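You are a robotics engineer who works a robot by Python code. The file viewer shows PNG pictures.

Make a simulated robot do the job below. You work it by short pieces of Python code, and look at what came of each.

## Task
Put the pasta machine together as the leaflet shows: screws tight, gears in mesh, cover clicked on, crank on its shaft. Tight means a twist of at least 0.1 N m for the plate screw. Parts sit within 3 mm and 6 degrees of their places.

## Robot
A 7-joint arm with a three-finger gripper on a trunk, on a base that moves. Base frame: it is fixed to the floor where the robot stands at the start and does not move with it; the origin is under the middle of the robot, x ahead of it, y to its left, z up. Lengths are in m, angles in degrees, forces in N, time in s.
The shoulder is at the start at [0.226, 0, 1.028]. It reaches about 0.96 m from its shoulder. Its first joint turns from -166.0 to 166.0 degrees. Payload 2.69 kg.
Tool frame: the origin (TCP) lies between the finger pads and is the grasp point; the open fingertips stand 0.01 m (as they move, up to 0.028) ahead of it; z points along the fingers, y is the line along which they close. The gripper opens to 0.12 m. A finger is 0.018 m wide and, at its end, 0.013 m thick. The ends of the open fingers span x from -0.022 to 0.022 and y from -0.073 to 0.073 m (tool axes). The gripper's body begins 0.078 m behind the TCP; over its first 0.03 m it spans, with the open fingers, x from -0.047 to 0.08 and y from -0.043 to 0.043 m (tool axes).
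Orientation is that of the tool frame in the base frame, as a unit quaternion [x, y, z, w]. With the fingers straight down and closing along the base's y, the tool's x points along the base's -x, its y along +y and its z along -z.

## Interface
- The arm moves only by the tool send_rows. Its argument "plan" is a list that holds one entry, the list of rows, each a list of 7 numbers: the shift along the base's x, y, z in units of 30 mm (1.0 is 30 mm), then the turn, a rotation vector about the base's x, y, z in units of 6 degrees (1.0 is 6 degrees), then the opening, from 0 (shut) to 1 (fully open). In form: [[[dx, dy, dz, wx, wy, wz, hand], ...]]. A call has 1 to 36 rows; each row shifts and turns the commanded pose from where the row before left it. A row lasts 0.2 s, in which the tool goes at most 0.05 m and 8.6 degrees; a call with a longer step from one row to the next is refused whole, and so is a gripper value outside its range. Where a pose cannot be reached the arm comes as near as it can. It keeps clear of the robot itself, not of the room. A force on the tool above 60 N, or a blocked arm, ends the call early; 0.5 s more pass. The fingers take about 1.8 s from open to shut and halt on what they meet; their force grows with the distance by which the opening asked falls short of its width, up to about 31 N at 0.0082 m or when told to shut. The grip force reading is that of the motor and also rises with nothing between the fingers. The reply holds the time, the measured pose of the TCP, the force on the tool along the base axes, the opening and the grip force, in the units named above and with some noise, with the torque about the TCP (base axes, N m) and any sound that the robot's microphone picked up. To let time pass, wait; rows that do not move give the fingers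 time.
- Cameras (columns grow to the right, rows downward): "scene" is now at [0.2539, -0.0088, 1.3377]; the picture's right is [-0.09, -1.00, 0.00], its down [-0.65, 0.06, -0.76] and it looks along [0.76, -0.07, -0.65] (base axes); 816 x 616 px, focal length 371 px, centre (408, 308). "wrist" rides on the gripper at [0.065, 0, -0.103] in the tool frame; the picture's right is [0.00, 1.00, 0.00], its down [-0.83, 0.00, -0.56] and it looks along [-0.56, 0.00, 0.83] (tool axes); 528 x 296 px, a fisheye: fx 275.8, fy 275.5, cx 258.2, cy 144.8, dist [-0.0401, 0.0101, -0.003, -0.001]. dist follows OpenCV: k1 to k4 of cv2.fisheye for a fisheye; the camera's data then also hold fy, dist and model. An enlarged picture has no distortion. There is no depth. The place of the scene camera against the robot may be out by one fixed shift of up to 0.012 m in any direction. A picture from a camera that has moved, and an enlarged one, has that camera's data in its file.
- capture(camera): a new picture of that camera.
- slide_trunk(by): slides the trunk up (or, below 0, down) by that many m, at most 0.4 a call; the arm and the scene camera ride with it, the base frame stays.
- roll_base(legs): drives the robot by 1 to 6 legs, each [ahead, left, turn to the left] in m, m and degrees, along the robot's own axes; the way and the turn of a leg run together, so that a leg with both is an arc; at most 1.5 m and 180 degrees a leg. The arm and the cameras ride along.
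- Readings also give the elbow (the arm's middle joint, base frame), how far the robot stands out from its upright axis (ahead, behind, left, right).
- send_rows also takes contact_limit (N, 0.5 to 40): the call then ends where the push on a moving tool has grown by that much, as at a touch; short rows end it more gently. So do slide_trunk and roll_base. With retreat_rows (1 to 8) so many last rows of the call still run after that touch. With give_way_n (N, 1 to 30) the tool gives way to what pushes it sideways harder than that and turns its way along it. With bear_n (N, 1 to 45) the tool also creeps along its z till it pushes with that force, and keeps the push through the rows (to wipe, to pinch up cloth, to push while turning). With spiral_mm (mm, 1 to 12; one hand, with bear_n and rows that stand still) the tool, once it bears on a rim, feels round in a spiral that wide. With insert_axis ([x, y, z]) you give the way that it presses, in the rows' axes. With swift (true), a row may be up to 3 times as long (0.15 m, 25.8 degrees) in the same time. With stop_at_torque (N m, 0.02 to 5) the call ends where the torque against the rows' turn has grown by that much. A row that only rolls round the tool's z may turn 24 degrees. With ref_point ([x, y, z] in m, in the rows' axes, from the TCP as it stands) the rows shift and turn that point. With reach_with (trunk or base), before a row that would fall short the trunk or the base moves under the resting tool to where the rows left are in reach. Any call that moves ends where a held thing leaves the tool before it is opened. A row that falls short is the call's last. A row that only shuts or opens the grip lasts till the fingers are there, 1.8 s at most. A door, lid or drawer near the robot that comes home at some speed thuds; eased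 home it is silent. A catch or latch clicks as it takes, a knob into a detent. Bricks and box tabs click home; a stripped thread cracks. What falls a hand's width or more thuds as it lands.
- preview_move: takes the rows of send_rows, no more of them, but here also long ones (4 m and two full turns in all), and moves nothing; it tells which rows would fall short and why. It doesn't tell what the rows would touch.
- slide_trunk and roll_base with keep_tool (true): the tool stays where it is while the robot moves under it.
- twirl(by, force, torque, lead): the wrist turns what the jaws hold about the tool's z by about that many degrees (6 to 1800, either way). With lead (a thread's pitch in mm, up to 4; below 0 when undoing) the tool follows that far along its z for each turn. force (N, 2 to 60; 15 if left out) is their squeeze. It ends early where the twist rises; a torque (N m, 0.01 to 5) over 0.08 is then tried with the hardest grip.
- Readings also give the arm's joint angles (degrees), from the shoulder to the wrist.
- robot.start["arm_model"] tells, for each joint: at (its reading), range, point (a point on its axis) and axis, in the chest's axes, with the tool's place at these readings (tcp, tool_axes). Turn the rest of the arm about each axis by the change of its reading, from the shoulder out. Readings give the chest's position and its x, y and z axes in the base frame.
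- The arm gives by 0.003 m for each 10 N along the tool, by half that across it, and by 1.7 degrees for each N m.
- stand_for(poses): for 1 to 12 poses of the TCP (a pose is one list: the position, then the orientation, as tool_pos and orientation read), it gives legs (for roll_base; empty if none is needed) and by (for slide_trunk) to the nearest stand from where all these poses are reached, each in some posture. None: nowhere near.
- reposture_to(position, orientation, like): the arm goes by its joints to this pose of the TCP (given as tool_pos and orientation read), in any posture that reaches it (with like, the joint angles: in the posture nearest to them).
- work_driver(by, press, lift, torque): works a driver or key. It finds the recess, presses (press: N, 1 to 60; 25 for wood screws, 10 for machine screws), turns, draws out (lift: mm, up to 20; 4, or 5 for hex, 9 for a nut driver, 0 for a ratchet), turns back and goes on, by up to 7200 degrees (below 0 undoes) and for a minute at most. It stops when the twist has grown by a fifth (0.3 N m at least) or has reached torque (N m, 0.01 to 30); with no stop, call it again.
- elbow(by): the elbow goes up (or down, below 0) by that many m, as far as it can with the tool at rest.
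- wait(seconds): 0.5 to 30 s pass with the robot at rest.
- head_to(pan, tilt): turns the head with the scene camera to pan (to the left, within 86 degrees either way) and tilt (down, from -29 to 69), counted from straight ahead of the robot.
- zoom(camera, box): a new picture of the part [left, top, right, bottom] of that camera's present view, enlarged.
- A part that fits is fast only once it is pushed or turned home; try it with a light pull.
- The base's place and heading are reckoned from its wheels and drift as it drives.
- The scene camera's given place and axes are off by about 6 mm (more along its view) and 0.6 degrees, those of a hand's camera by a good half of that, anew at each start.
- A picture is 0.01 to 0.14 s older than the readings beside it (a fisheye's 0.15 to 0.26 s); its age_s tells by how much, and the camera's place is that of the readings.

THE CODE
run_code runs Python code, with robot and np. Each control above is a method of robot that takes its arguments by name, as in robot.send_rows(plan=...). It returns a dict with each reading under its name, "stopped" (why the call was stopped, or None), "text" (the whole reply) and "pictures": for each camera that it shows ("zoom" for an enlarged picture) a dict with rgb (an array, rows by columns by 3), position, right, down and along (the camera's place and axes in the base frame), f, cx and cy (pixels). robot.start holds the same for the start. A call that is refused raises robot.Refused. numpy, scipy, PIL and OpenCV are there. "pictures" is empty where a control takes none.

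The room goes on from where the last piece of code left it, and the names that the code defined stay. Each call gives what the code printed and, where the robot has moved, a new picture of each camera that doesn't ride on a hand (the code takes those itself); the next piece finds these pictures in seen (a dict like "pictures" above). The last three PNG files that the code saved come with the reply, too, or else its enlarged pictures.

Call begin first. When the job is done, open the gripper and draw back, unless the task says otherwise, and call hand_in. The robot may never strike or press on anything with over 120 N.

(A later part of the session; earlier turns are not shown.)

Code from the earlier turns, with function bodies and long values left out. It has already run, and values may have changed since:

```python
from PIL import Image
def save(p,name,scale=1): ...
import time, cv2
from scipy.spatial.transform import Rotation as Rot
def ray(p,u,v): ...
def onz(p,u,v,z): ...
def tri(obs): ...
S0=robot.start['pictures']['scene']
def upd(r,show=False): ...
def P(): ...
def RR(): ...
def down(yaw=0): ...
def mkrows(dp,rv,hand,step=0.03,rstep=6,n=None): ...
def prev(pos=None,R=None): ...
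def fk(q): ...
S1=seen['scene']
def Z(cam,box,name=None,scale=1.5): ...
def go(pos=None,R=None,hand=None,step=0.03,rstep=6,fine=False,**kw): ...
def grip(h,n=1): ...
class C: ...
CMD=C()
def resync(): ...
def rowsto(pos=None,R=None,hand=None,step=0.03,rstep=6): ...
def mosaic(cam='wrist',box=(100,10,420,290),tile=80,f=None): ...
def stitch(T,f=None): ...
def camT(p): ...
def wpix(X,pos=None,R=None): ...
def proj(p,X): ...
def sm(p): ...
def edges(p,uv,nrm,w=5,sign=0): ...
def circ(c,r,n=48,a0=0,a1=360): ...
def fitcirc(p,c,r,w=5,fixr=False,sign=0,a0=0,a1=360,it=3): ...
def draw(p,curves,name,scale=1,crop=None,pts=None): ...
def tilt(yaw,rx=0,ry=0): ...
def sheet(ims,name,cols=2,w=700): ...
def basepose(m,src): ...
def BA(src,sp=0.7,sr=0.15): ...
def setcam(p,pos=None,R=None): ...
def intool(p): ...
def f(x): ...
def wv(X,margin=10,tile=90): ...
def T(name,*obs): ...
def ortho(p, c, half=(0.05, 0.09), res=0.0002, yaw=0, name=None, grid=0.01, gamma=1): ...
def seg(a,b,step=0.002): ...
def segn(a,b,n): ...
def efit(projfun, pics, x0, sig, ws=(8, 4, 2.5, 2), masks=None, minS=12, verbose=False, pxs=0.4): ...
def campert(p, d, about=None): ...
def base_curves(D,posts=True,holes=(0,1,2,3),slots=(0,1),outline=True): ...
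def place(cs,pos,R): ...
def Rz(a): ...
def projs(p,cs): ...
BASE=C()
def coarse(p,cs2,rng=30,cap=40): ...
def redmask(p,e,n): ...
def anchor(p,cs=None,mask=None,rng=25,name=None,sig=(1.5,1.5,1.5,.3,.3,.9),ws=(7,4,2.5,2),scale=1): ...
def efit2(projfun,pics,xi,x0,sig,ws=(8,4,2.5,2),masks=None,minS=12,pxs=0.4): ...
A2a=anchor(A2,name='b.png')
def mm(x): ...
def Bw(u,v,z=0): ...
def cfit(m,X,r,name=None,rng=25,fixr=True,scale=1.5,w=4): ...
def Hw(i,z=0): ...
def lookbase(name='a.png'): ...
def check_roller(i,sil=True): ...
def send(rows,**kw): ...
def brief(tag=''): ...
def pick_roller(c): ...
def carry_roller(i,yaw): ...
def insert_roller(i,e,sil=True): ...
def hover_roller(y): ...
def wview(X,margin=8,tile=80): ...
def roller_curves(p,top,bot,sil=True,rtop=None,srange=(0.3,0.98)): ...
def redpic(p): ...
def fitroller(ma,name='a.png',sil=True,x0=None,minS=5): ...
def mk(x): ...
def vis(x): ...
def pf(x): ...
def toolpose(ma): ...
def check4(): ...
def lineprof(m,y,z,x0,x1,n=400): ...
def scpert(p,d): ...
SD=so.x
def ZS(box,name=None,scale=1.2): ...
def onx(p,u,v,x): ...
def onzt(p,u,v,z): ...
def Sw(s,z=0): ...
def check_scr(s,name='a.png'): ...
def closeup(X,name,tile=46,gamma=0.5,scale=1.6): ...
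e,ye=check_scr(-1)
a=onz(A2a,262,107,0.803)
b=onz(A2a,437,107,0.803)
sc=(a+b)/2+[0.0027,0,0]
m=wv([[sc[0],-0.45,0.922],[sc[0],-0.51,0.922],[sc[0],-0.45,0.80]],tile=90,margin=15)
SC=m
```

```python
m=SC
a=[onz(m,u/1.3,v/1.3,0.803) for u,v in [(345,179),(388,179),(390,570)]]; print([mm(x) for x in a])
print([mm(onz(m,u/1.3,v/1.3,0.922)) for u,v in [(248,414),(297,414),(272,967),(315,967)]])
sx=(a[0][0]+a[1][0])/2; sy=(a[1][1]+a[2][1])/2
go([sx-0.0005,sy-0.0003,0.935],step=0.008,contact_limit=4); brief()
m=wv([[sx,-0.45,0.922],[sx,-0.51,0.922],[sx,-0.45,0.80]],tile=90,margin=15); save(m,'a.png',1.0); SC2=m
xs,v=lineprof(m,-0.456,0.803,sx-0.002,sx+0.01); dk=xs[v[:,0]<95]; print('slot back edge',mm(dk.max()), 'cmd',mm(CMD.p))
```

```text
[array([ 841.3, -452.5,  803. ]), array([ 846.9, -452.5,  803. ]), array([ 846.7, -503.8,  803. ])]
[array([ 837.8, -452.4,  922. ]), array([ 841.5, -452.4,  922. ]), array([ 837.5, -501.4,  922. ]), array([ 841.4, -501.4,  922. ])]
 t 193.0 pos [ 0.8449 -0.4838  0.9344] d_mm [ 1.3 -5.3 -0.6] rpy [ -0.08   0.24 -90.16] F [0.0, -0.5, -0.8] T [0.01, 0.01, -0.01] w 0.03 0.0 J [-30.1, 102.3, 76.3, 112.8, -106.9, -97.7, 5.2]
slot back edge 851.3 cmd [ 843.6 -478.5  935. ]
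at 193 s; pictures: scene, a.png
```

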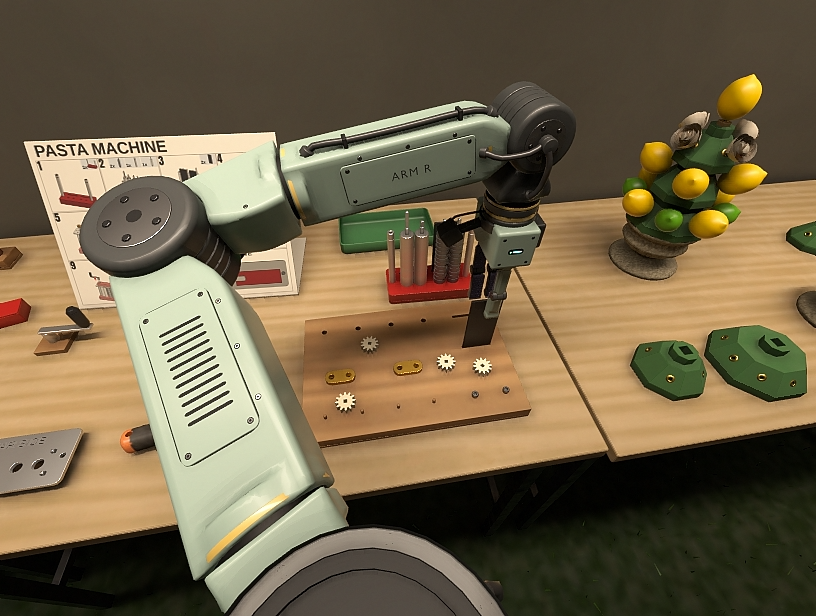

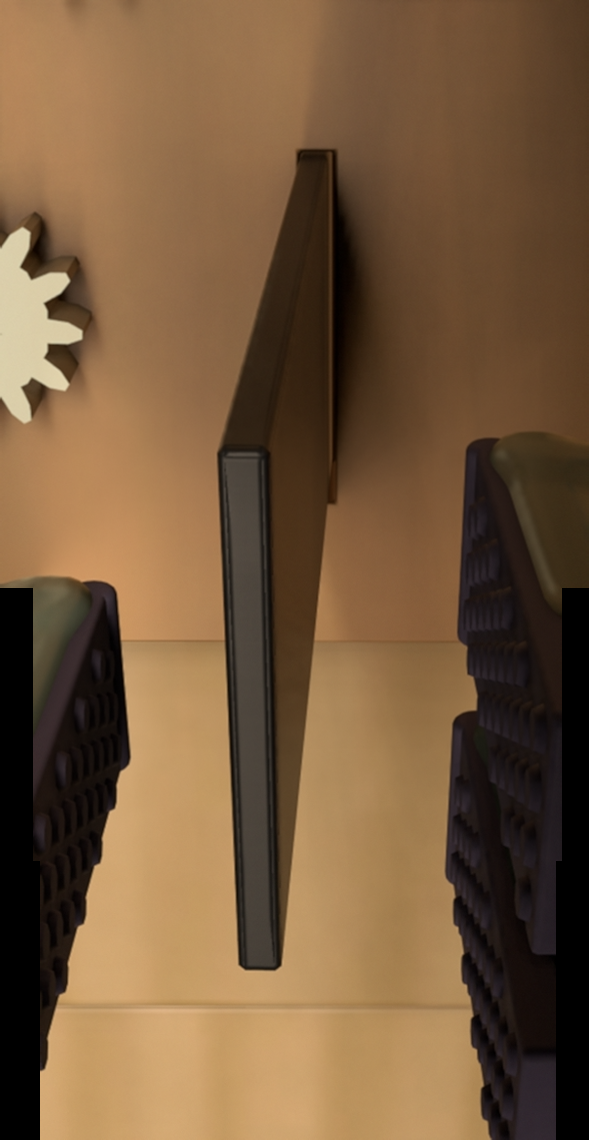

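```python
print([mm(onz(m,u,v,0.803)) for u,v in [(297,149),(337,149)]], mm(CMD.p))
grip(0.13); grip(0.07); grip(0.0); upd(robot.wait(seconds=0.6)); brief('gripped')
go(CMD.p+[0,0,0.05],step=0.004); upd(robot.wait(seconds=0.6)); brief('lifted')
m=wv([CMD.p+[0,0.025,-0.01],CMD.p+[0,-0.025,-0.01],CMD.p+[0,0.025,-0.16]],tile=90,margin=15); save(m,'a.png',1.3); SC3=m
S1c=scpert(S1,SD)
print('leaflet bottom',mm(onz(S1c,297,293,0.78)),mm(onz(S1c,80,308,0.78)),'stand',mm(onz(S1c,307,238,0.78)))
b=onz(S1c,297,293,0.78); o,d=ray(S1c,275,132); print('top right',mm(o+d*(b[1]-o[1])/d[1]))
o,d=ray(S1c,24,141); b=onz(S1c,80,308,0.78); print('top left',mm(o+d*(b[1]-o[1])/d[1]))
```

```text
[array([ 842.4, -452.4,  803. ]), array([ 847.9, -452.4,  803. ])] [ 843.6 -478.5  935. ]
  NOTE: ['mean force: [0.19, -0.08, 0.04]']
  NOTE: ['mean force: [-0.07, 0.18, 0.18]']
  NOTE: ['mean force: [-0.12, 0.11, -0.08]']
gripped t 195.6 pos [ 0.8454 -0.4839  0.9345] d_mm [ 1.8 -5.4 -0.5] rpy [ -0.08   0.24 -90.16] F [0.0, -0.1, 0.2] T [0.01, -0.02, -0.02] w 0.004 28.7 J [-30.1, 102.3, 76.3, 112.7, -106.9, -97.8, 5.2]
lifted t 199.1 pos [ 0.8457 -0.4832  0.9843] d_mm [ 2.1 -4.7 -0.7] rpy [ -0.08   0.24 -90.16] F [0.1, 0.0, -0.4] T [-0.02, 0.0, 0.03] w 0.004 28.7 J [-29.6, 105.6, 71.8, 109.2, -111.2, -101.6, 6.2]
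leaflet bottom [1050.1 -163.   780. ] [1076.2  259.   780. ] stand [1233.1 -180.   780. ]
top right [1269.7 -163.  1013.8]
top left [1241.9  259.  1037.2]
at 199 s; pictures: scene, a.png
```

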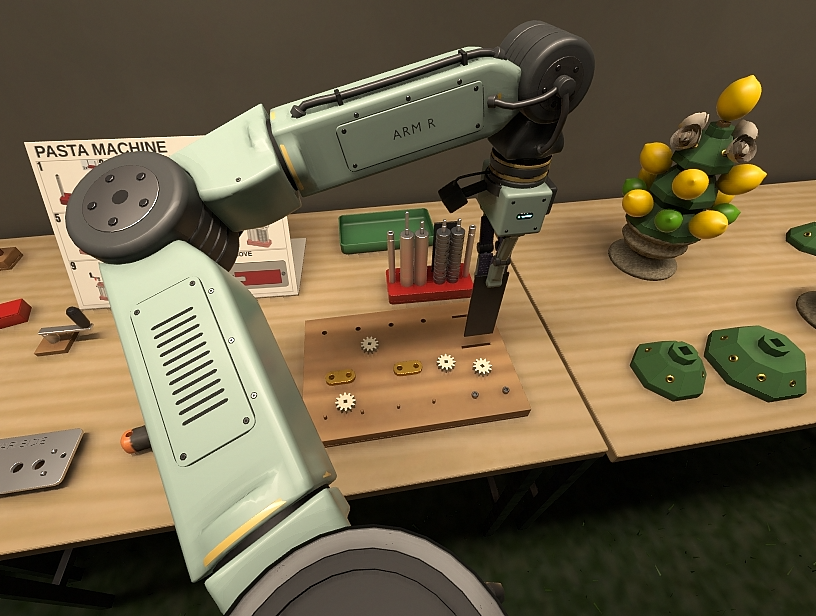

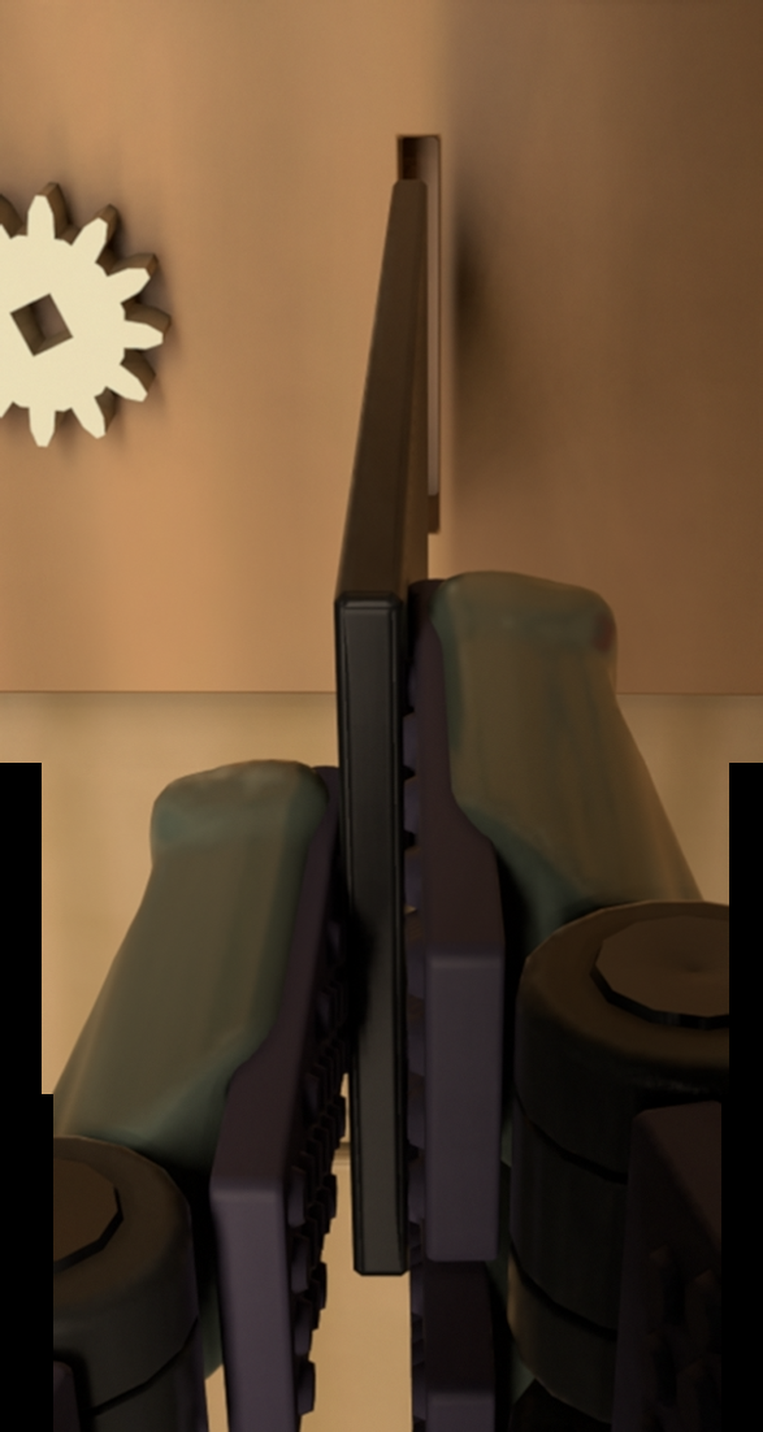

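```python
SB=np.array([-0.00025,0.00035,0.149]); tg=Sw(1)
go([0.93,-0.30,0.992],step=0.02); go([1.053,-0.30,0.992],down(-92.3),step=0.015); go([tg[0]+0.004,tg[1]+0.003,0.992],step=0.012,contact_limit=4); go([tg[0],tg[1]+0.002,0.966],step=0.006,contact_limit=3); brief()
e,ye=check_scr(1)
assert np.linalg.norm(e[:2])<0.004
go(CMD.p+[-e[0],-e[1],0.0035-e[2]],step=0.003,contact_limit=3); e,ye=check_scr(1)
m=closeup(Bw(21.8,56,0),'b.png')
```

```text
t 209.8 pos [ 1.048  -0.4046  0.9657] d_mm [ 0.5 -5.1 -0.3] rpy [ -0.08  -0.08 -92.27] F [-0.4, 0.8, -0.1] T [-0.01, 0.0, 0.01] w 0.004 28.3 J [-25.2, 105.2, 83.4, 71.9, -102.7, -100.8, 43.6]
anchor d [ 0.16 -2.32  0.29 -0.25 -0.01  0.01] shift [ -4. -18.] inl 31 / 35 med 0.21
scraper-slot (u,v,z) [ 0.6 -1.2 12.4] rpy [  0.02  -0.25 -92.29] yaw err 0.09
anchor d [ 1.04 -1.63  1.63 -0.18 -0.13 -0.25] shift [ -9. -12.] inl 33 / 40 med 0.3
scraper-slot (u,v,z) [1.2 0.9 4.8] rpy [  0.14  -0.17 -92.55] yaw err -0.17
at 211 s; pictures: scene, a.png, b.png
```

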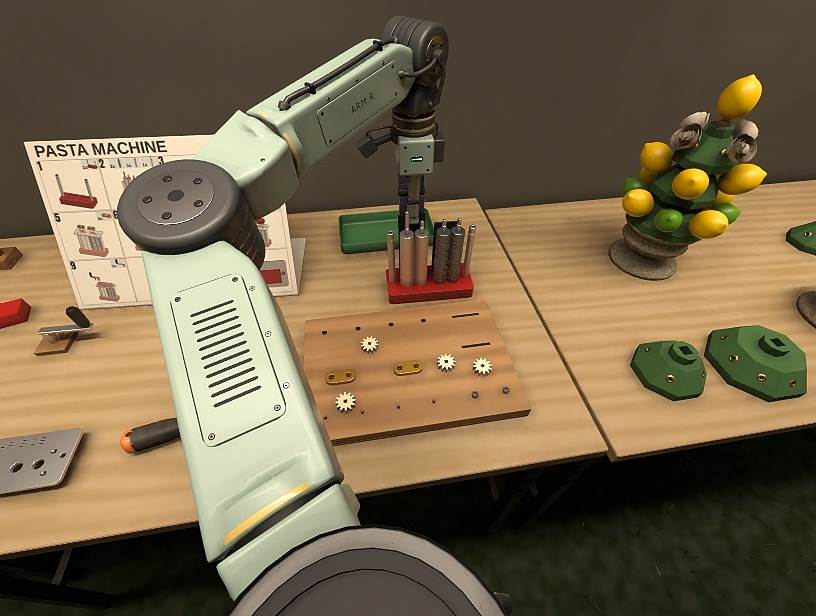

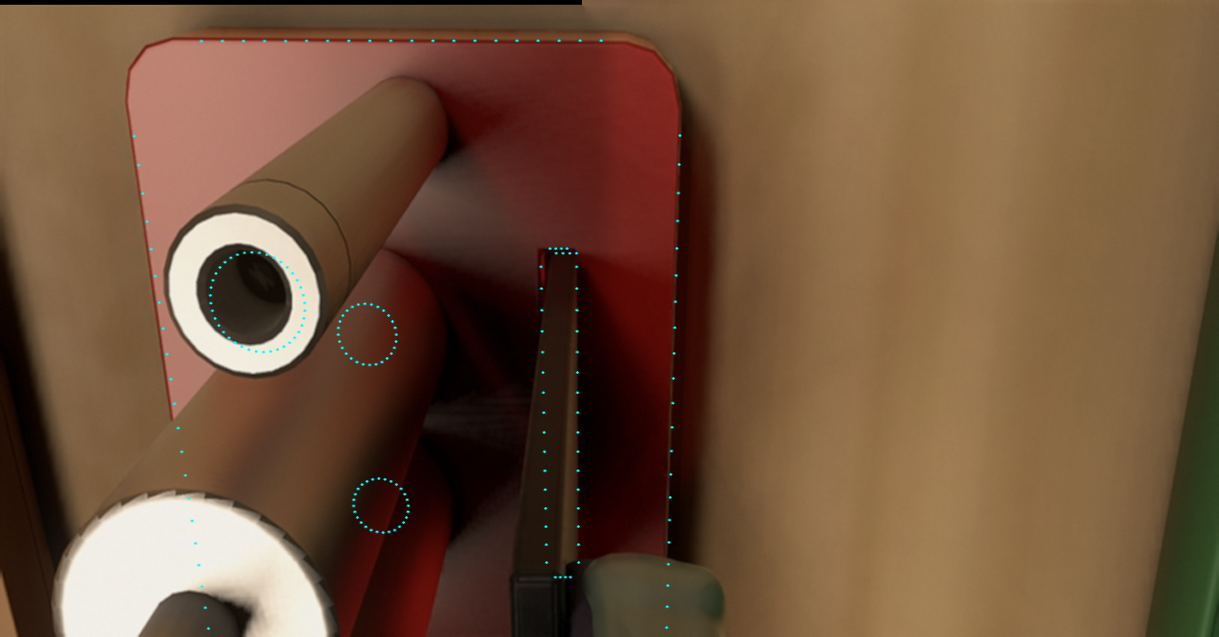

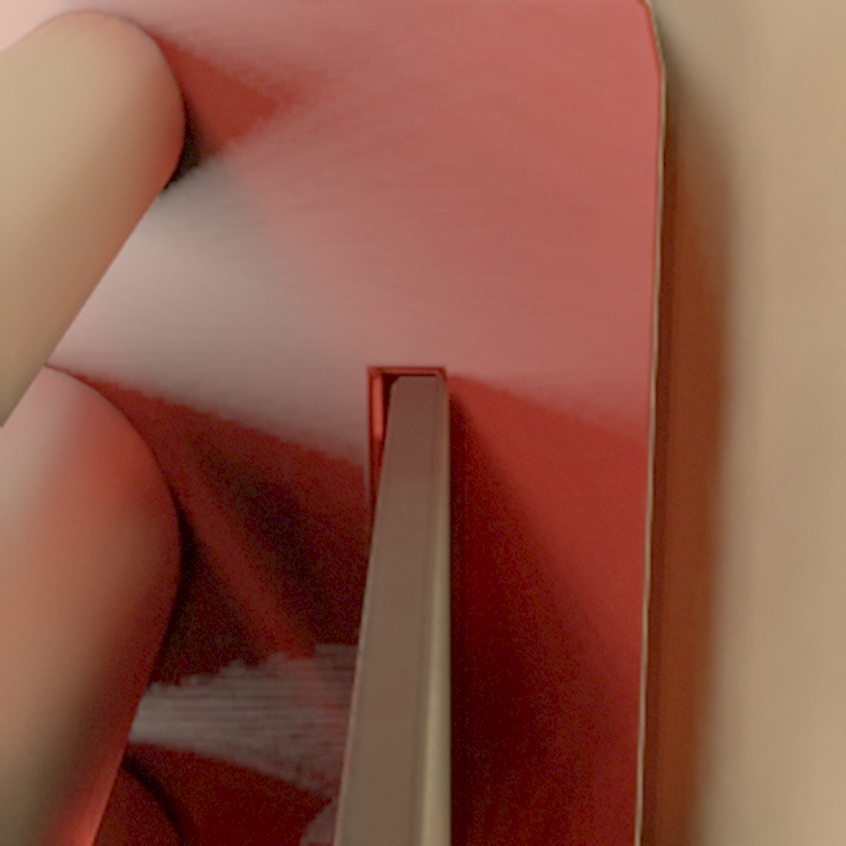

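```python
go(CMD.p+[-e[0]*0.9,-e[1],-0.002]); e,ye=check_scr(1); m=closeup(Bw(21.8,56,0),'b.png')
if np.abs(e[:2]).max()<0.0006:
    go([CMD.p[0],CMD.p[1],0.932],step=0.002,contact_limit=4); brief('down'); e,ye=check_scr(1)
```

```text
anchor d [0. 0. 0. 0. 0. 0.] shift [-25. -23.] inl 0 / 0 med -1
scraper-slot (u,v,z) [-1.4  2.1  1.2] rpy [  0.    0.  -92.3] yaw err 0.08
at 212 s; pictures: scene, a.png, b.png
```

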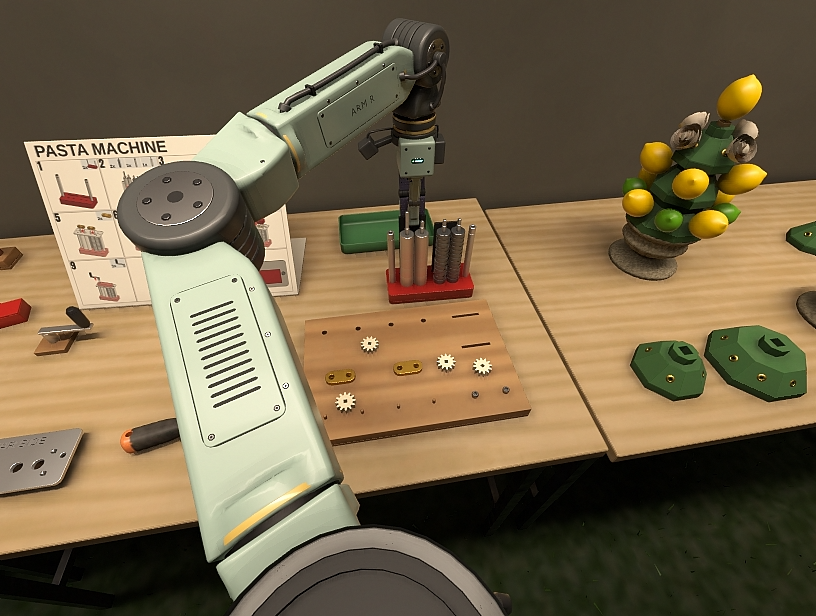

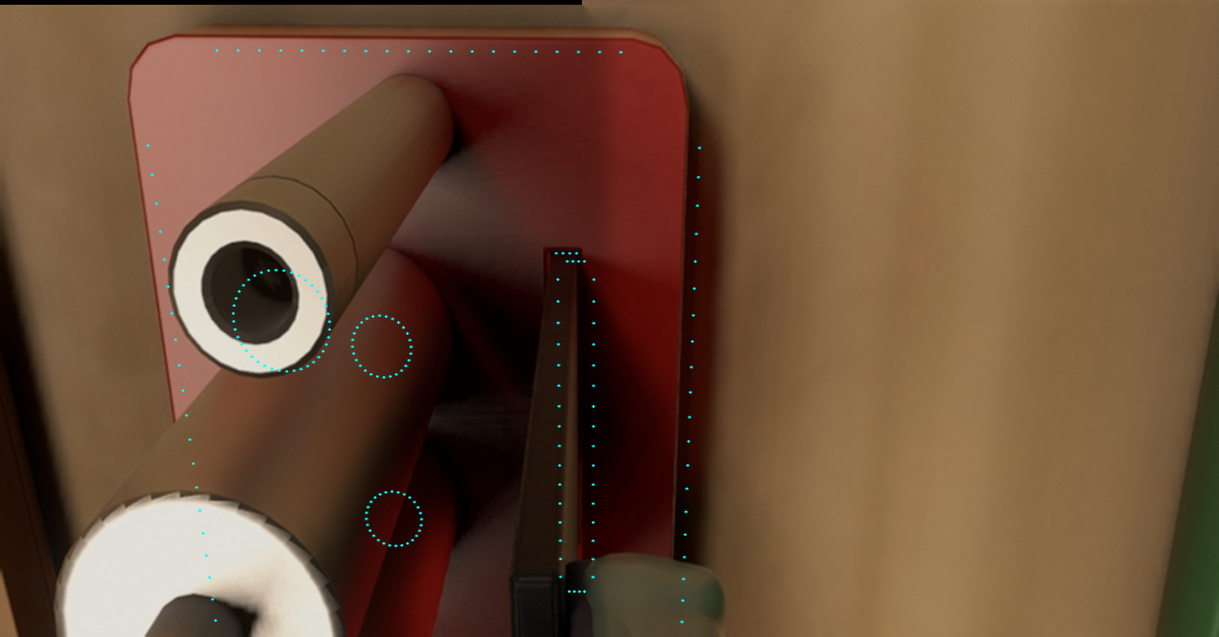

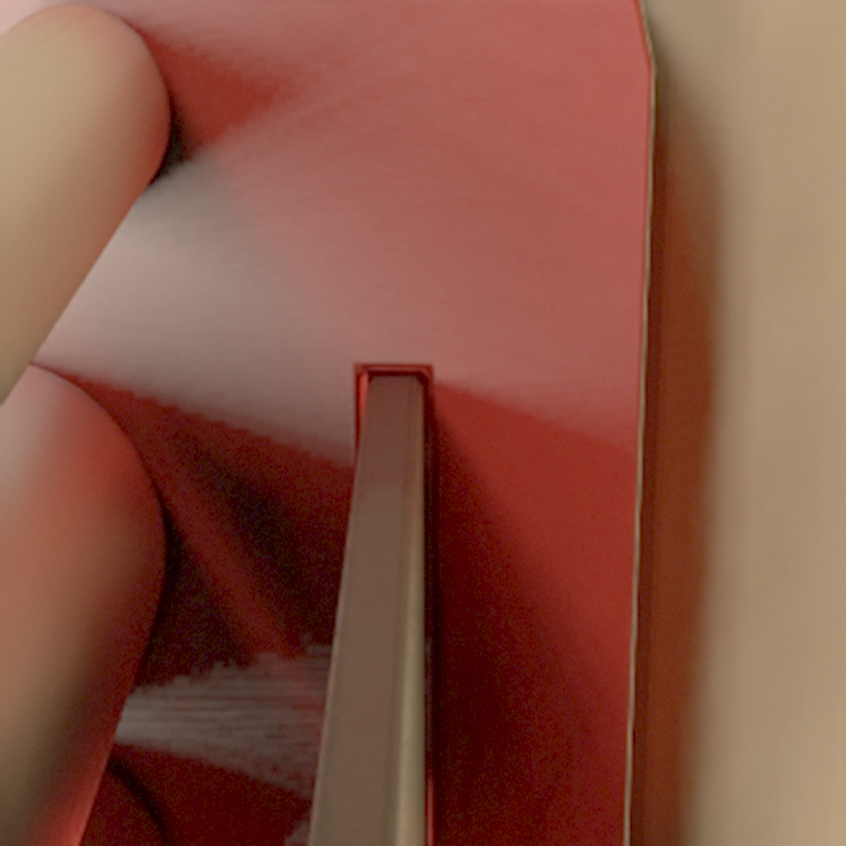

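```python
go(CMD.p+[0,-0.0004,-0.0005])
go([CMD.p[0],CMD.p[1],0.932],step=0.002,contact_limit=4); brief('down'); m=closeup(Bw(21.8,56,0),'b.png')
```

```text
STOPPED: stopped in row 12: the force on the tool changed by as much as was ask
down t 214.7 pos [ 1.0487 -0.4033  0.9371] d_mm [ 2.8 -3.8  0. ] rpy [  0.     0.   -92.11] F [0.6, 0.8, 0.2] T [0.0, 0.01, 0.0] w 0.004 28.6 J [-26.2, 103.2, 85.0, 74.4, -101.5, -98.3, 42.8]
at 215 s; pictures: scene, b.png
```

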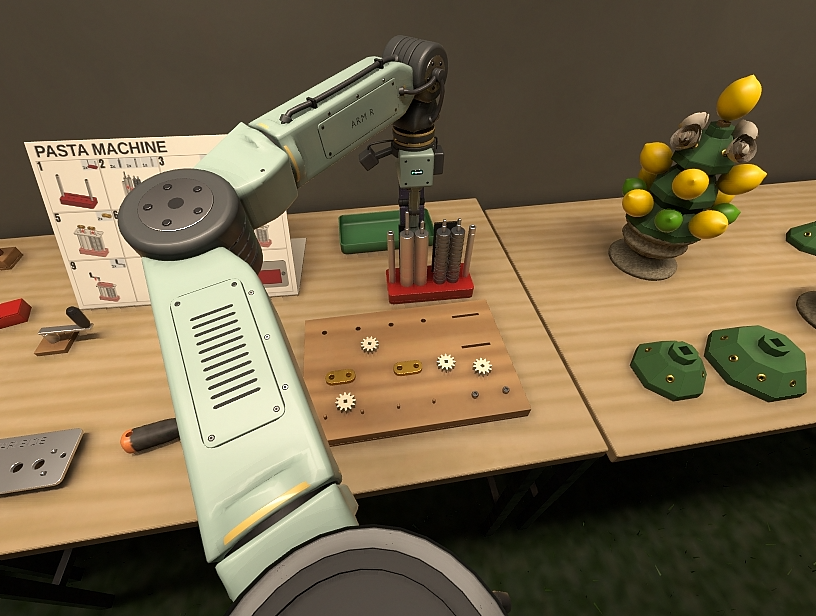

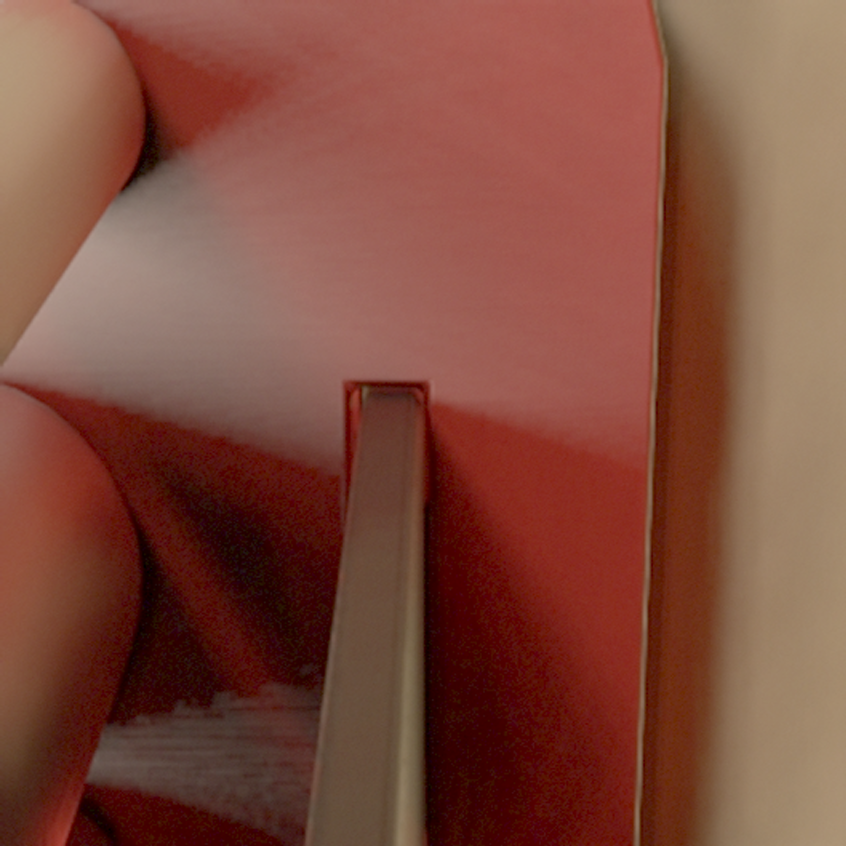

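```python
grip(0.07); upd(robot.wait(seconds=0.5)); go(CMD.p+[0,0,0.025],step=0.004); go(CMD.p+[0,0,0.08],step=0.015)
CMD.p=CMD.p+[0.0005,-0.0015,0]
go([1.05,-0.435,1.06],down(-2.4),hand=1.0); brief()
AP=np.array([Bw(u,v,z) for u in(-40,40) for v in(-86,86) for z in (0,125)])
m=wv(AP,margin=5,tile=90); I1=anchor(m,name='a.png',rng=20)
go([0.97,-0.435,1.04]); brief()
m=wv(AP,margin=5,tile=90); I2=anchor(m,name='b.png',rng=20)
```

```text
NOTE: ['mean force: [0.0, -0.14, 0.4]']
 t 222.9 pos [ 1.0508 -0.439   1.0595] d_mm [ 0.8 -4.  -0.5] rpy [ 0.11  0.23 -2.75] F [0.2, 1.1, 0.0] T [-0.03, -0.01, -0.01] w 0.1198 0.1 J [-16.1, 116.2, 88.4, 57.1, -111.9, -105.3, -41.3]
anchor d [ 0.97 -2.41 -0.17  0.02  0.46 -0.6 ] shift [12.  4.] inl 126 / 181 med 0.27
 t 224.0 pos [ 0.9695 -0.4407  1.0417] d_mm [-0.5 -5.7  1.7] rpy [-0.11 -0.12 -2.75] F [-0.4, -0.1, -0.1] T [0.01, 0.0, -0.01] w 0.1198 0.0 J [-28.2, 115.2, 80.2, 82.7, -114.3, -102.0, -56.2]
anchor d [ 0.45 -2.34  0.88  0.03 -0.05 -0.26] shift [16. -4.] inl 150 / 190 med 0.15
at 224 s; pictures: scene, a.png, b.png
```

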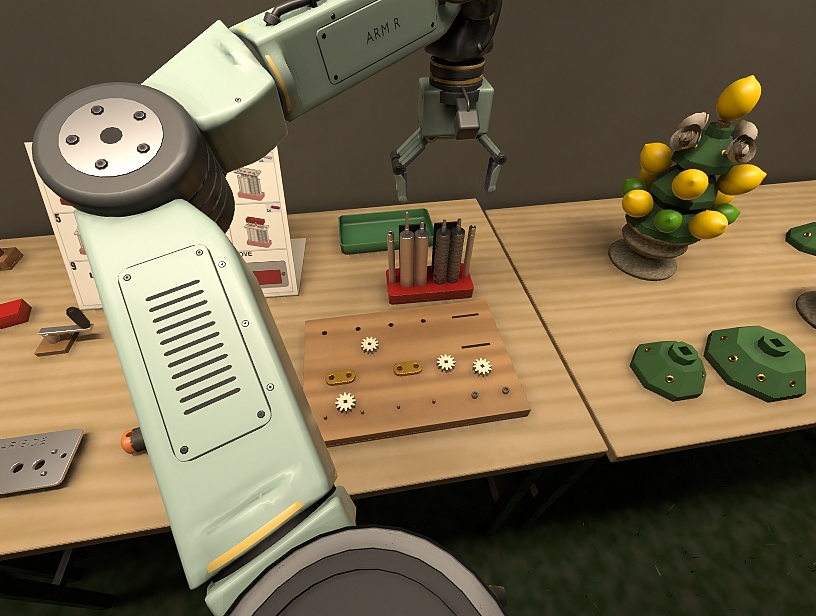

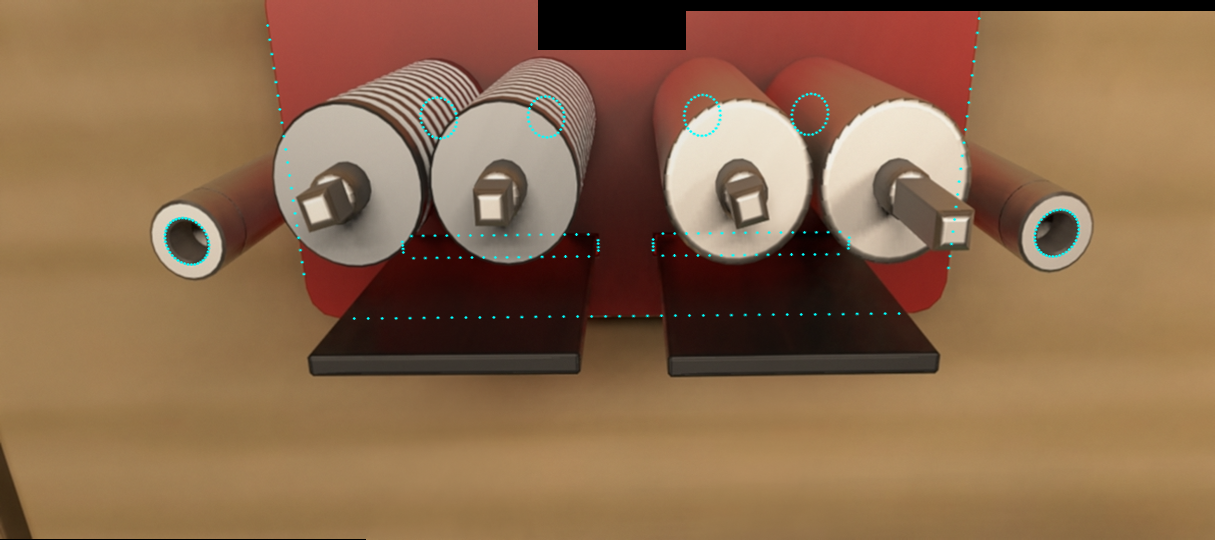

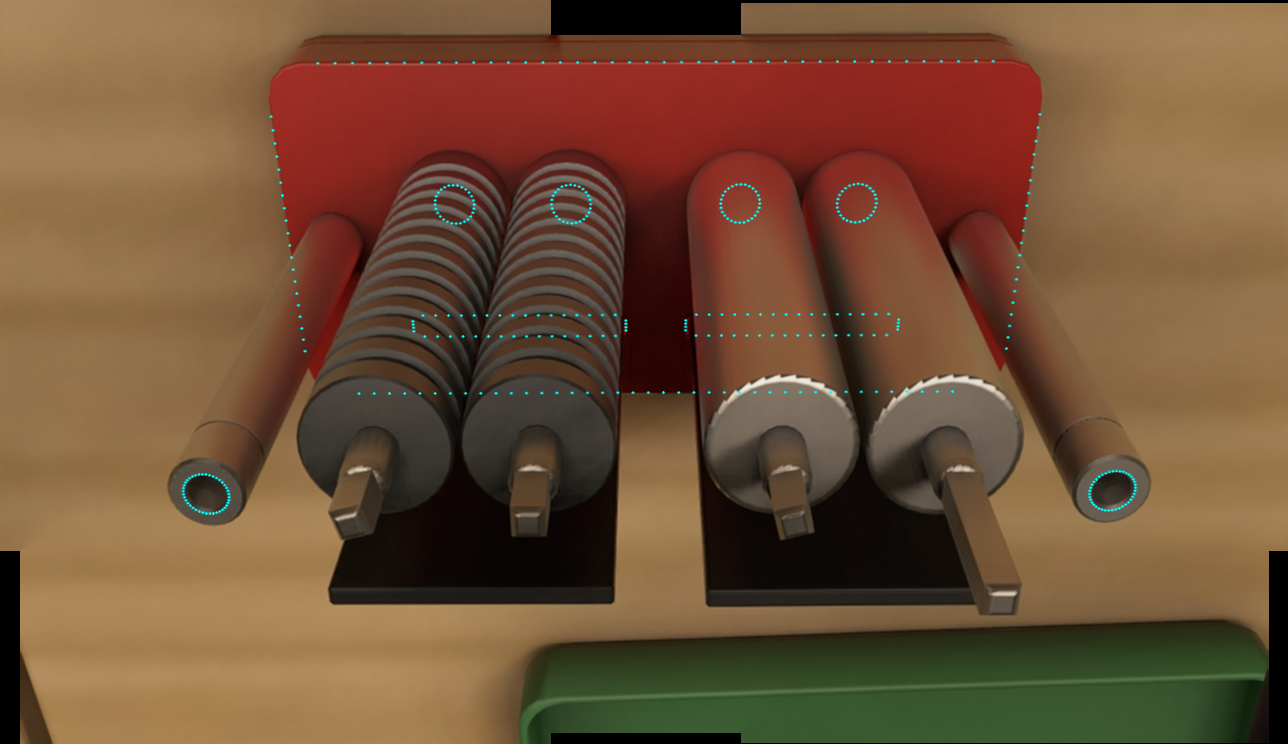

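```python
CMD.p=CMD.p+[0.0005,-0.0024,0]
def inB(X): return mm(Rz(-BASE.yaw).apply(np.array(X)-BASE.p))
for nm,a,b in [('tip4',(317,209),(349,522)),('tip3',(489,207),(528,521)),('tip2',(749,208),(795,521)),('tip1',(955,230),(1003,601)),('scrR a',(310,366),(330,596)),('scrR b',(579,363),(614,595)),('scrL a',(669,367),(707,599)),('top1',(894,181),(945,444)),('top4',(350,185),(376,445))]:
    X,res=tri([(I1,*a),(I2,*b)]); print(nm,inB(X),res[0])
PLc=onz(scpert(S0,SD),267,362,0.795); print(PLc)
go([0.80,-0.1,1.06],down(0)); 
prev([PLc[0]+0.02,PLc[1],0.98],down(0))
go([PLc[0]+0.02,PLc[1],0.98],down(0)); brief()
PP=np.array([PLc+[a,b,0] for a in(-0.05,0.05) for b in (-0.1,0.1)])
PA=wv(PP,margin=5,tile=100); save(PA,'a.png',1)
```

```text
tip4 [ -8.3 -46.4 144. ] 0.05
tip3 [ -8.3 -19.9 144. ] 0.11
tip2 [ -7.8  20.  143.3] 0.12
tip1 [ -7.9  46.8 165.3] 0.04
scrR a [ 21.7 -57.6 118.6] 0.04
scrR b [ 21.5  -8.  118.9] 0.09
scrL a [ 22.4   8.4 119. ] 0.03
top1 [ -8.3  46.4 119.8] 0.12
top4 [ -8.5 -46.  119.7] 0.13
[0.7598 0.2171 0.795 ]
every row is in reach
 t 229.8 pos [0.7777 0.215  0.9776] d_mm [-2.1 -2.1 -2.4] rpy [-0.23  0.23 -0.46] F [0.2, -0.3, 0.0] T [0.01, -0.03, -0.02] w 0.1198 0.0 J [-95.6, 103.2, 78.8, 74.5, -100.2, -104.3, 19.2]
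at 230 s; pictures: scene, a.png
```

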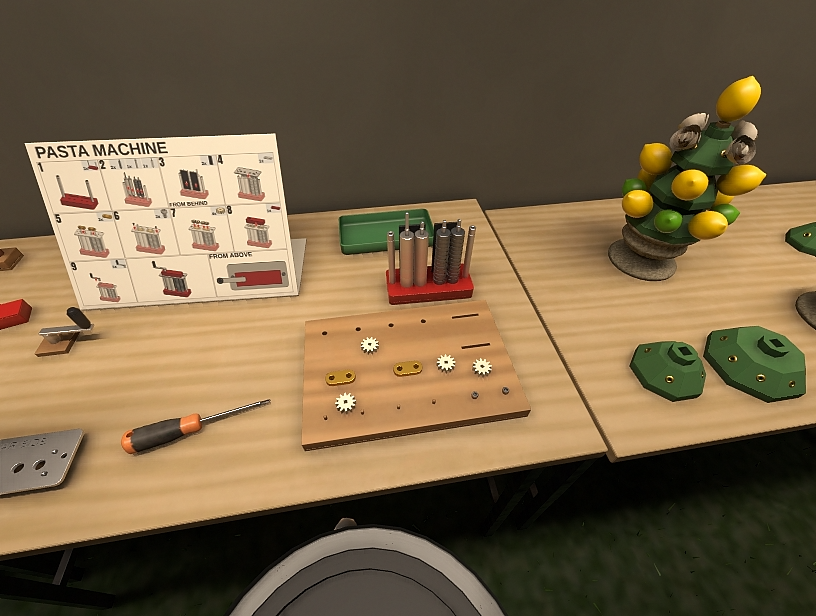

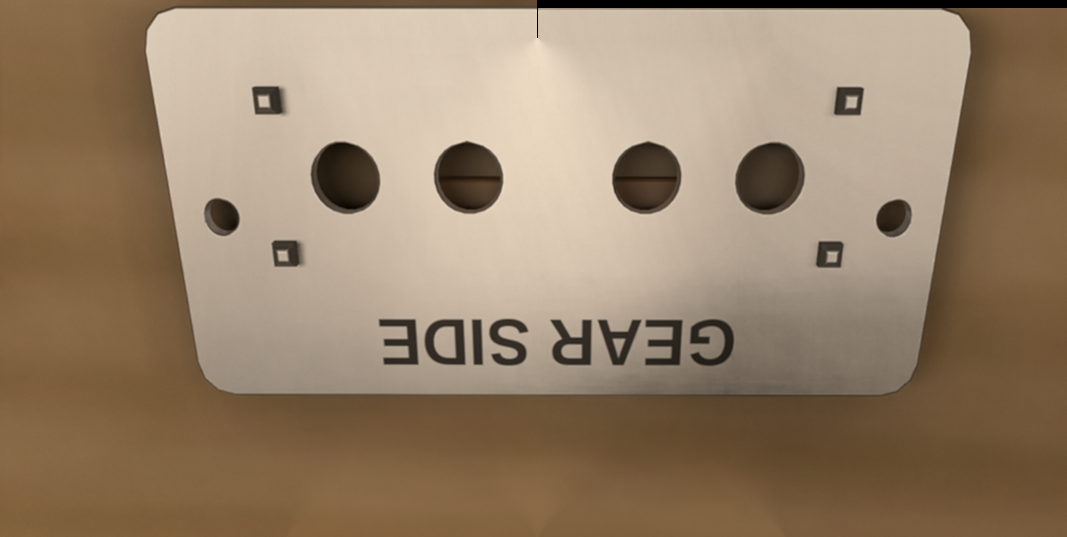

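```python
for z in (0.80,0.805,0.81): print(z,np.linalg.norm(onz(PA,222,216,z)-onz(PA,894,218,z)))
from scipy.optimize import brentq
zp=brentq(lambda z:np.linalg.norm(onz(PA,222,216,z)-onz(PA,894,218,z))-0.15,0.7,0.9); a=onz(PA,222,216,zp); b=onz(PA,894,218,zp); pc=(a+b)/2; pyaw=np.degrees(np.arctan2(-(b-a)[0],(b-a)[1])); print(zp,pc,pyaw)
ortho(PA,pc,(0.05,0.095),0.00015,pyaw,'a.png')
go([pc[0]-0.10,pc[1],0.90],tilt(0,0,-20)); brief()
PB=wv(np.array([pc+[a,b,c] for a in(-0.05,0.05) for b in (-0.1,0.1) for c in (0,-0.02)]),margin=5,tile=110); 
Image.fromarray(np.clip(255*(PB['rgb']/255.)**0.6,0,255).astype('uint8')).save('b.png')
```

```text
0.8 0.15014323643533212
0.805 0.1474271865721749
0.81 0.14471113670901767
0.8002636852093091 [0.7627 0.2225 0.8003] -0.029833925840892183
  NOTE: ["out of reach, approached as far as the arm can: row 5 (row 5: the arm would meet the robot's body; short by 0.008 m and 1.0 degrees)"]
 t 231.6 pos [0.6693 0.2214 0.9051] d_mm [ 6.6 -1.1  5.1] rpy [  0.06 -18.89  -0.36] F [0.5, -0.1, -0.2] T [-0.02, 0.03, -0.04] w 0.1198 0.1 J [-119.6, 80.8, 66.1, 97.3, -91.6, -97.5, 24.0]
at 232 s; pictures: scene, a.png, b.png
```

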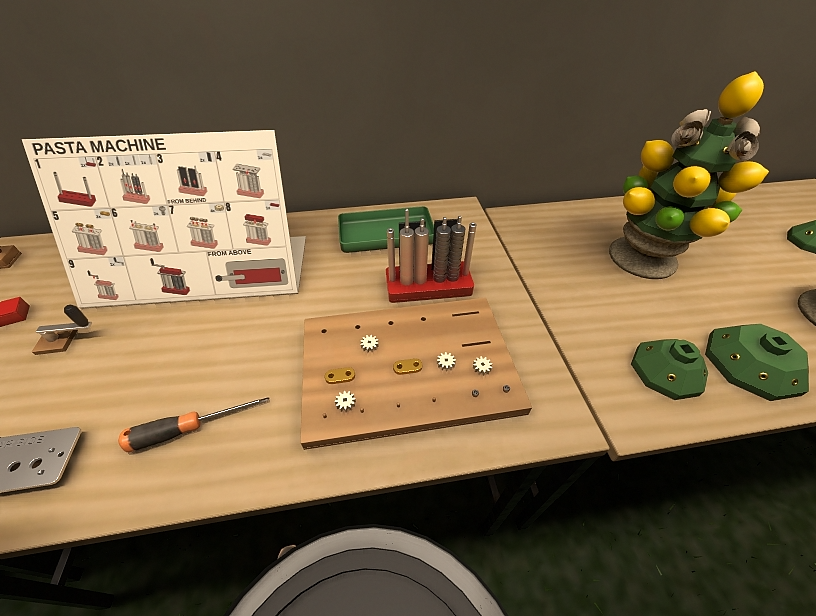

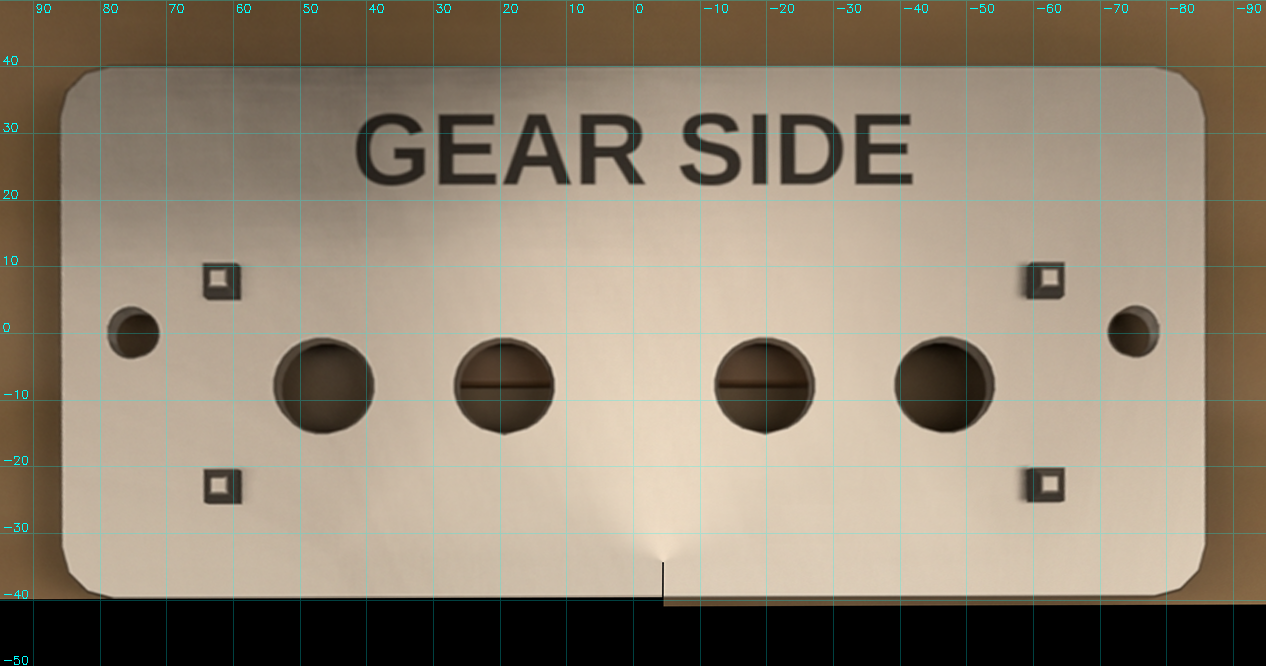

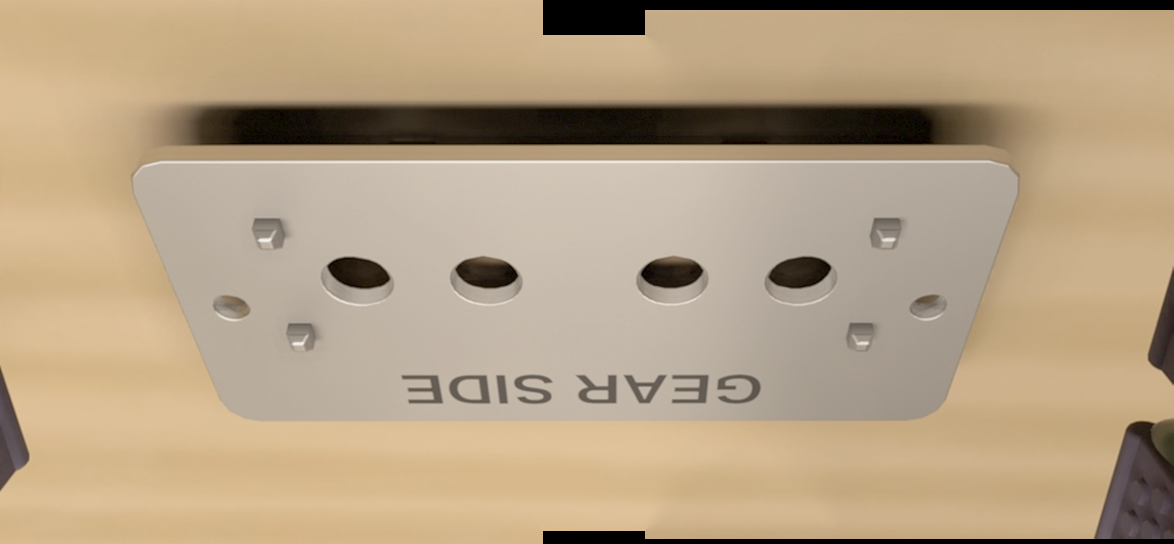

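```python
def plate_curves(D,pegs=True):
    hu,h1,h2,hr,sr,ou,ov,pv,pu0,pu1,ps=np.array(D)/1000; cs=[]
    for v in (h2,h1,-h1,-h2): cs.append(circ([hu,v,0],hr,40))
    for s in (1,-1):
        cs.append(circ([0,s*0.075,0],sr,28))
        cs+=[segn([s*ou,-ov+.01,0],[s*ou,ov-.01,0],40),segn([-ou+.01,s*ov,0],[ou-.01,s*ov,0],20)]
    return cs
DP0=np.array([-8,19.5,46.4,7.4,3.9,39.9,85.8,61,7.6,-23,2.7])
def pf(x): return [projs(PA,place(plate_curves(x[:11]),x[11:14]/1000,Rz(x[14])))]
x0=np.r_[DP0,pc*1000,pyaw]; x,info=efit2(pf,[PA],x0,x0,[1]*11+[3,3,3,1],ws=(4,2.5,2)); print(x.round(2),info['inl'],info['n'])
DP=x[:11]; pc=x[11:14]/1000; pyaw=x[14]
CMD.p=P()+[0.0015,0.002,0.001]; CMD.R=RR()
go([pc[0],pc[1],0.93],down(-45)); go([pc[0],pc[1],0.87],down(-90+pyaw)); brief()
def fitobj(m,cs,pos,yaw,name=None,rng=30,sig=(3,3,2,1.5,0.4,0.4),ws=(7,4,2.5,2),mask=None,scale=1,minS=12,docoarse=True):
    def pose(x): return x[:3]/1000,Rot.from_rotvec([x[4],x[5],0],degrees=True)*Rz(x[3])
    x0=np.r_[np.array(pos)*1000,yaw,0,0]; xi=x0.copy()
    if docoarse:
        sh=coarse(m,projs(m,place(cs,*pose(x0))),rng); xi[:3]=onz(m,*(proj(m,pos)[0]+sh),pos[2])*1000
    x,info=efit2(lambda x:[projs(m,place(cs,*pose(x)))],[m],xi,x0,sig,ws=ws,masks=[mask],minS=minS)
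    print('obj',x.round(2),'inl',info['inl'],'/',info['n'],'sd',info['sd'].round(2))
    if name: draw(m,place(cs,*pose(x)),name,scale)
    return (*pose(x),x[3])
m=setcam(stitch(mosaic('wrist',(160,0,360,200),100)))
pp,pR,py=fitobj(m,plate_curves(DP),pc,pyaw,'a.png',rng=45,sig=(5,5,4,2,.4,.4),ws=(12,7,4,2.5,2))
```

```text
[ -7.96  19.51  46.54   7.33   3.88  39.68  85.61  61.     7.6  -23.     2.7  762.81 222.5  800.67   0.08] 295 336
 t 235.8 pos [0.7616 0.2207 0.8664] d_mm [-1.2 -1.8 -3.6] rpy [ -0.16   0.   -89.68] F [0.0, 0.7, -0.7] T [0.01, -0.03, -0.02] w 0.1198 0.1 J [-99.5, 91.6, 80.5, 82.1, -90.2, -99.8, 107.3]
obj [760.37 218.94 799.03  -0.56  -0.34  -0.3 ] inl 231 / 281 sd [0.02 0.04 0.07 0.02 0.05 0.13]
at 236 s; pictures: scene, a.png
```

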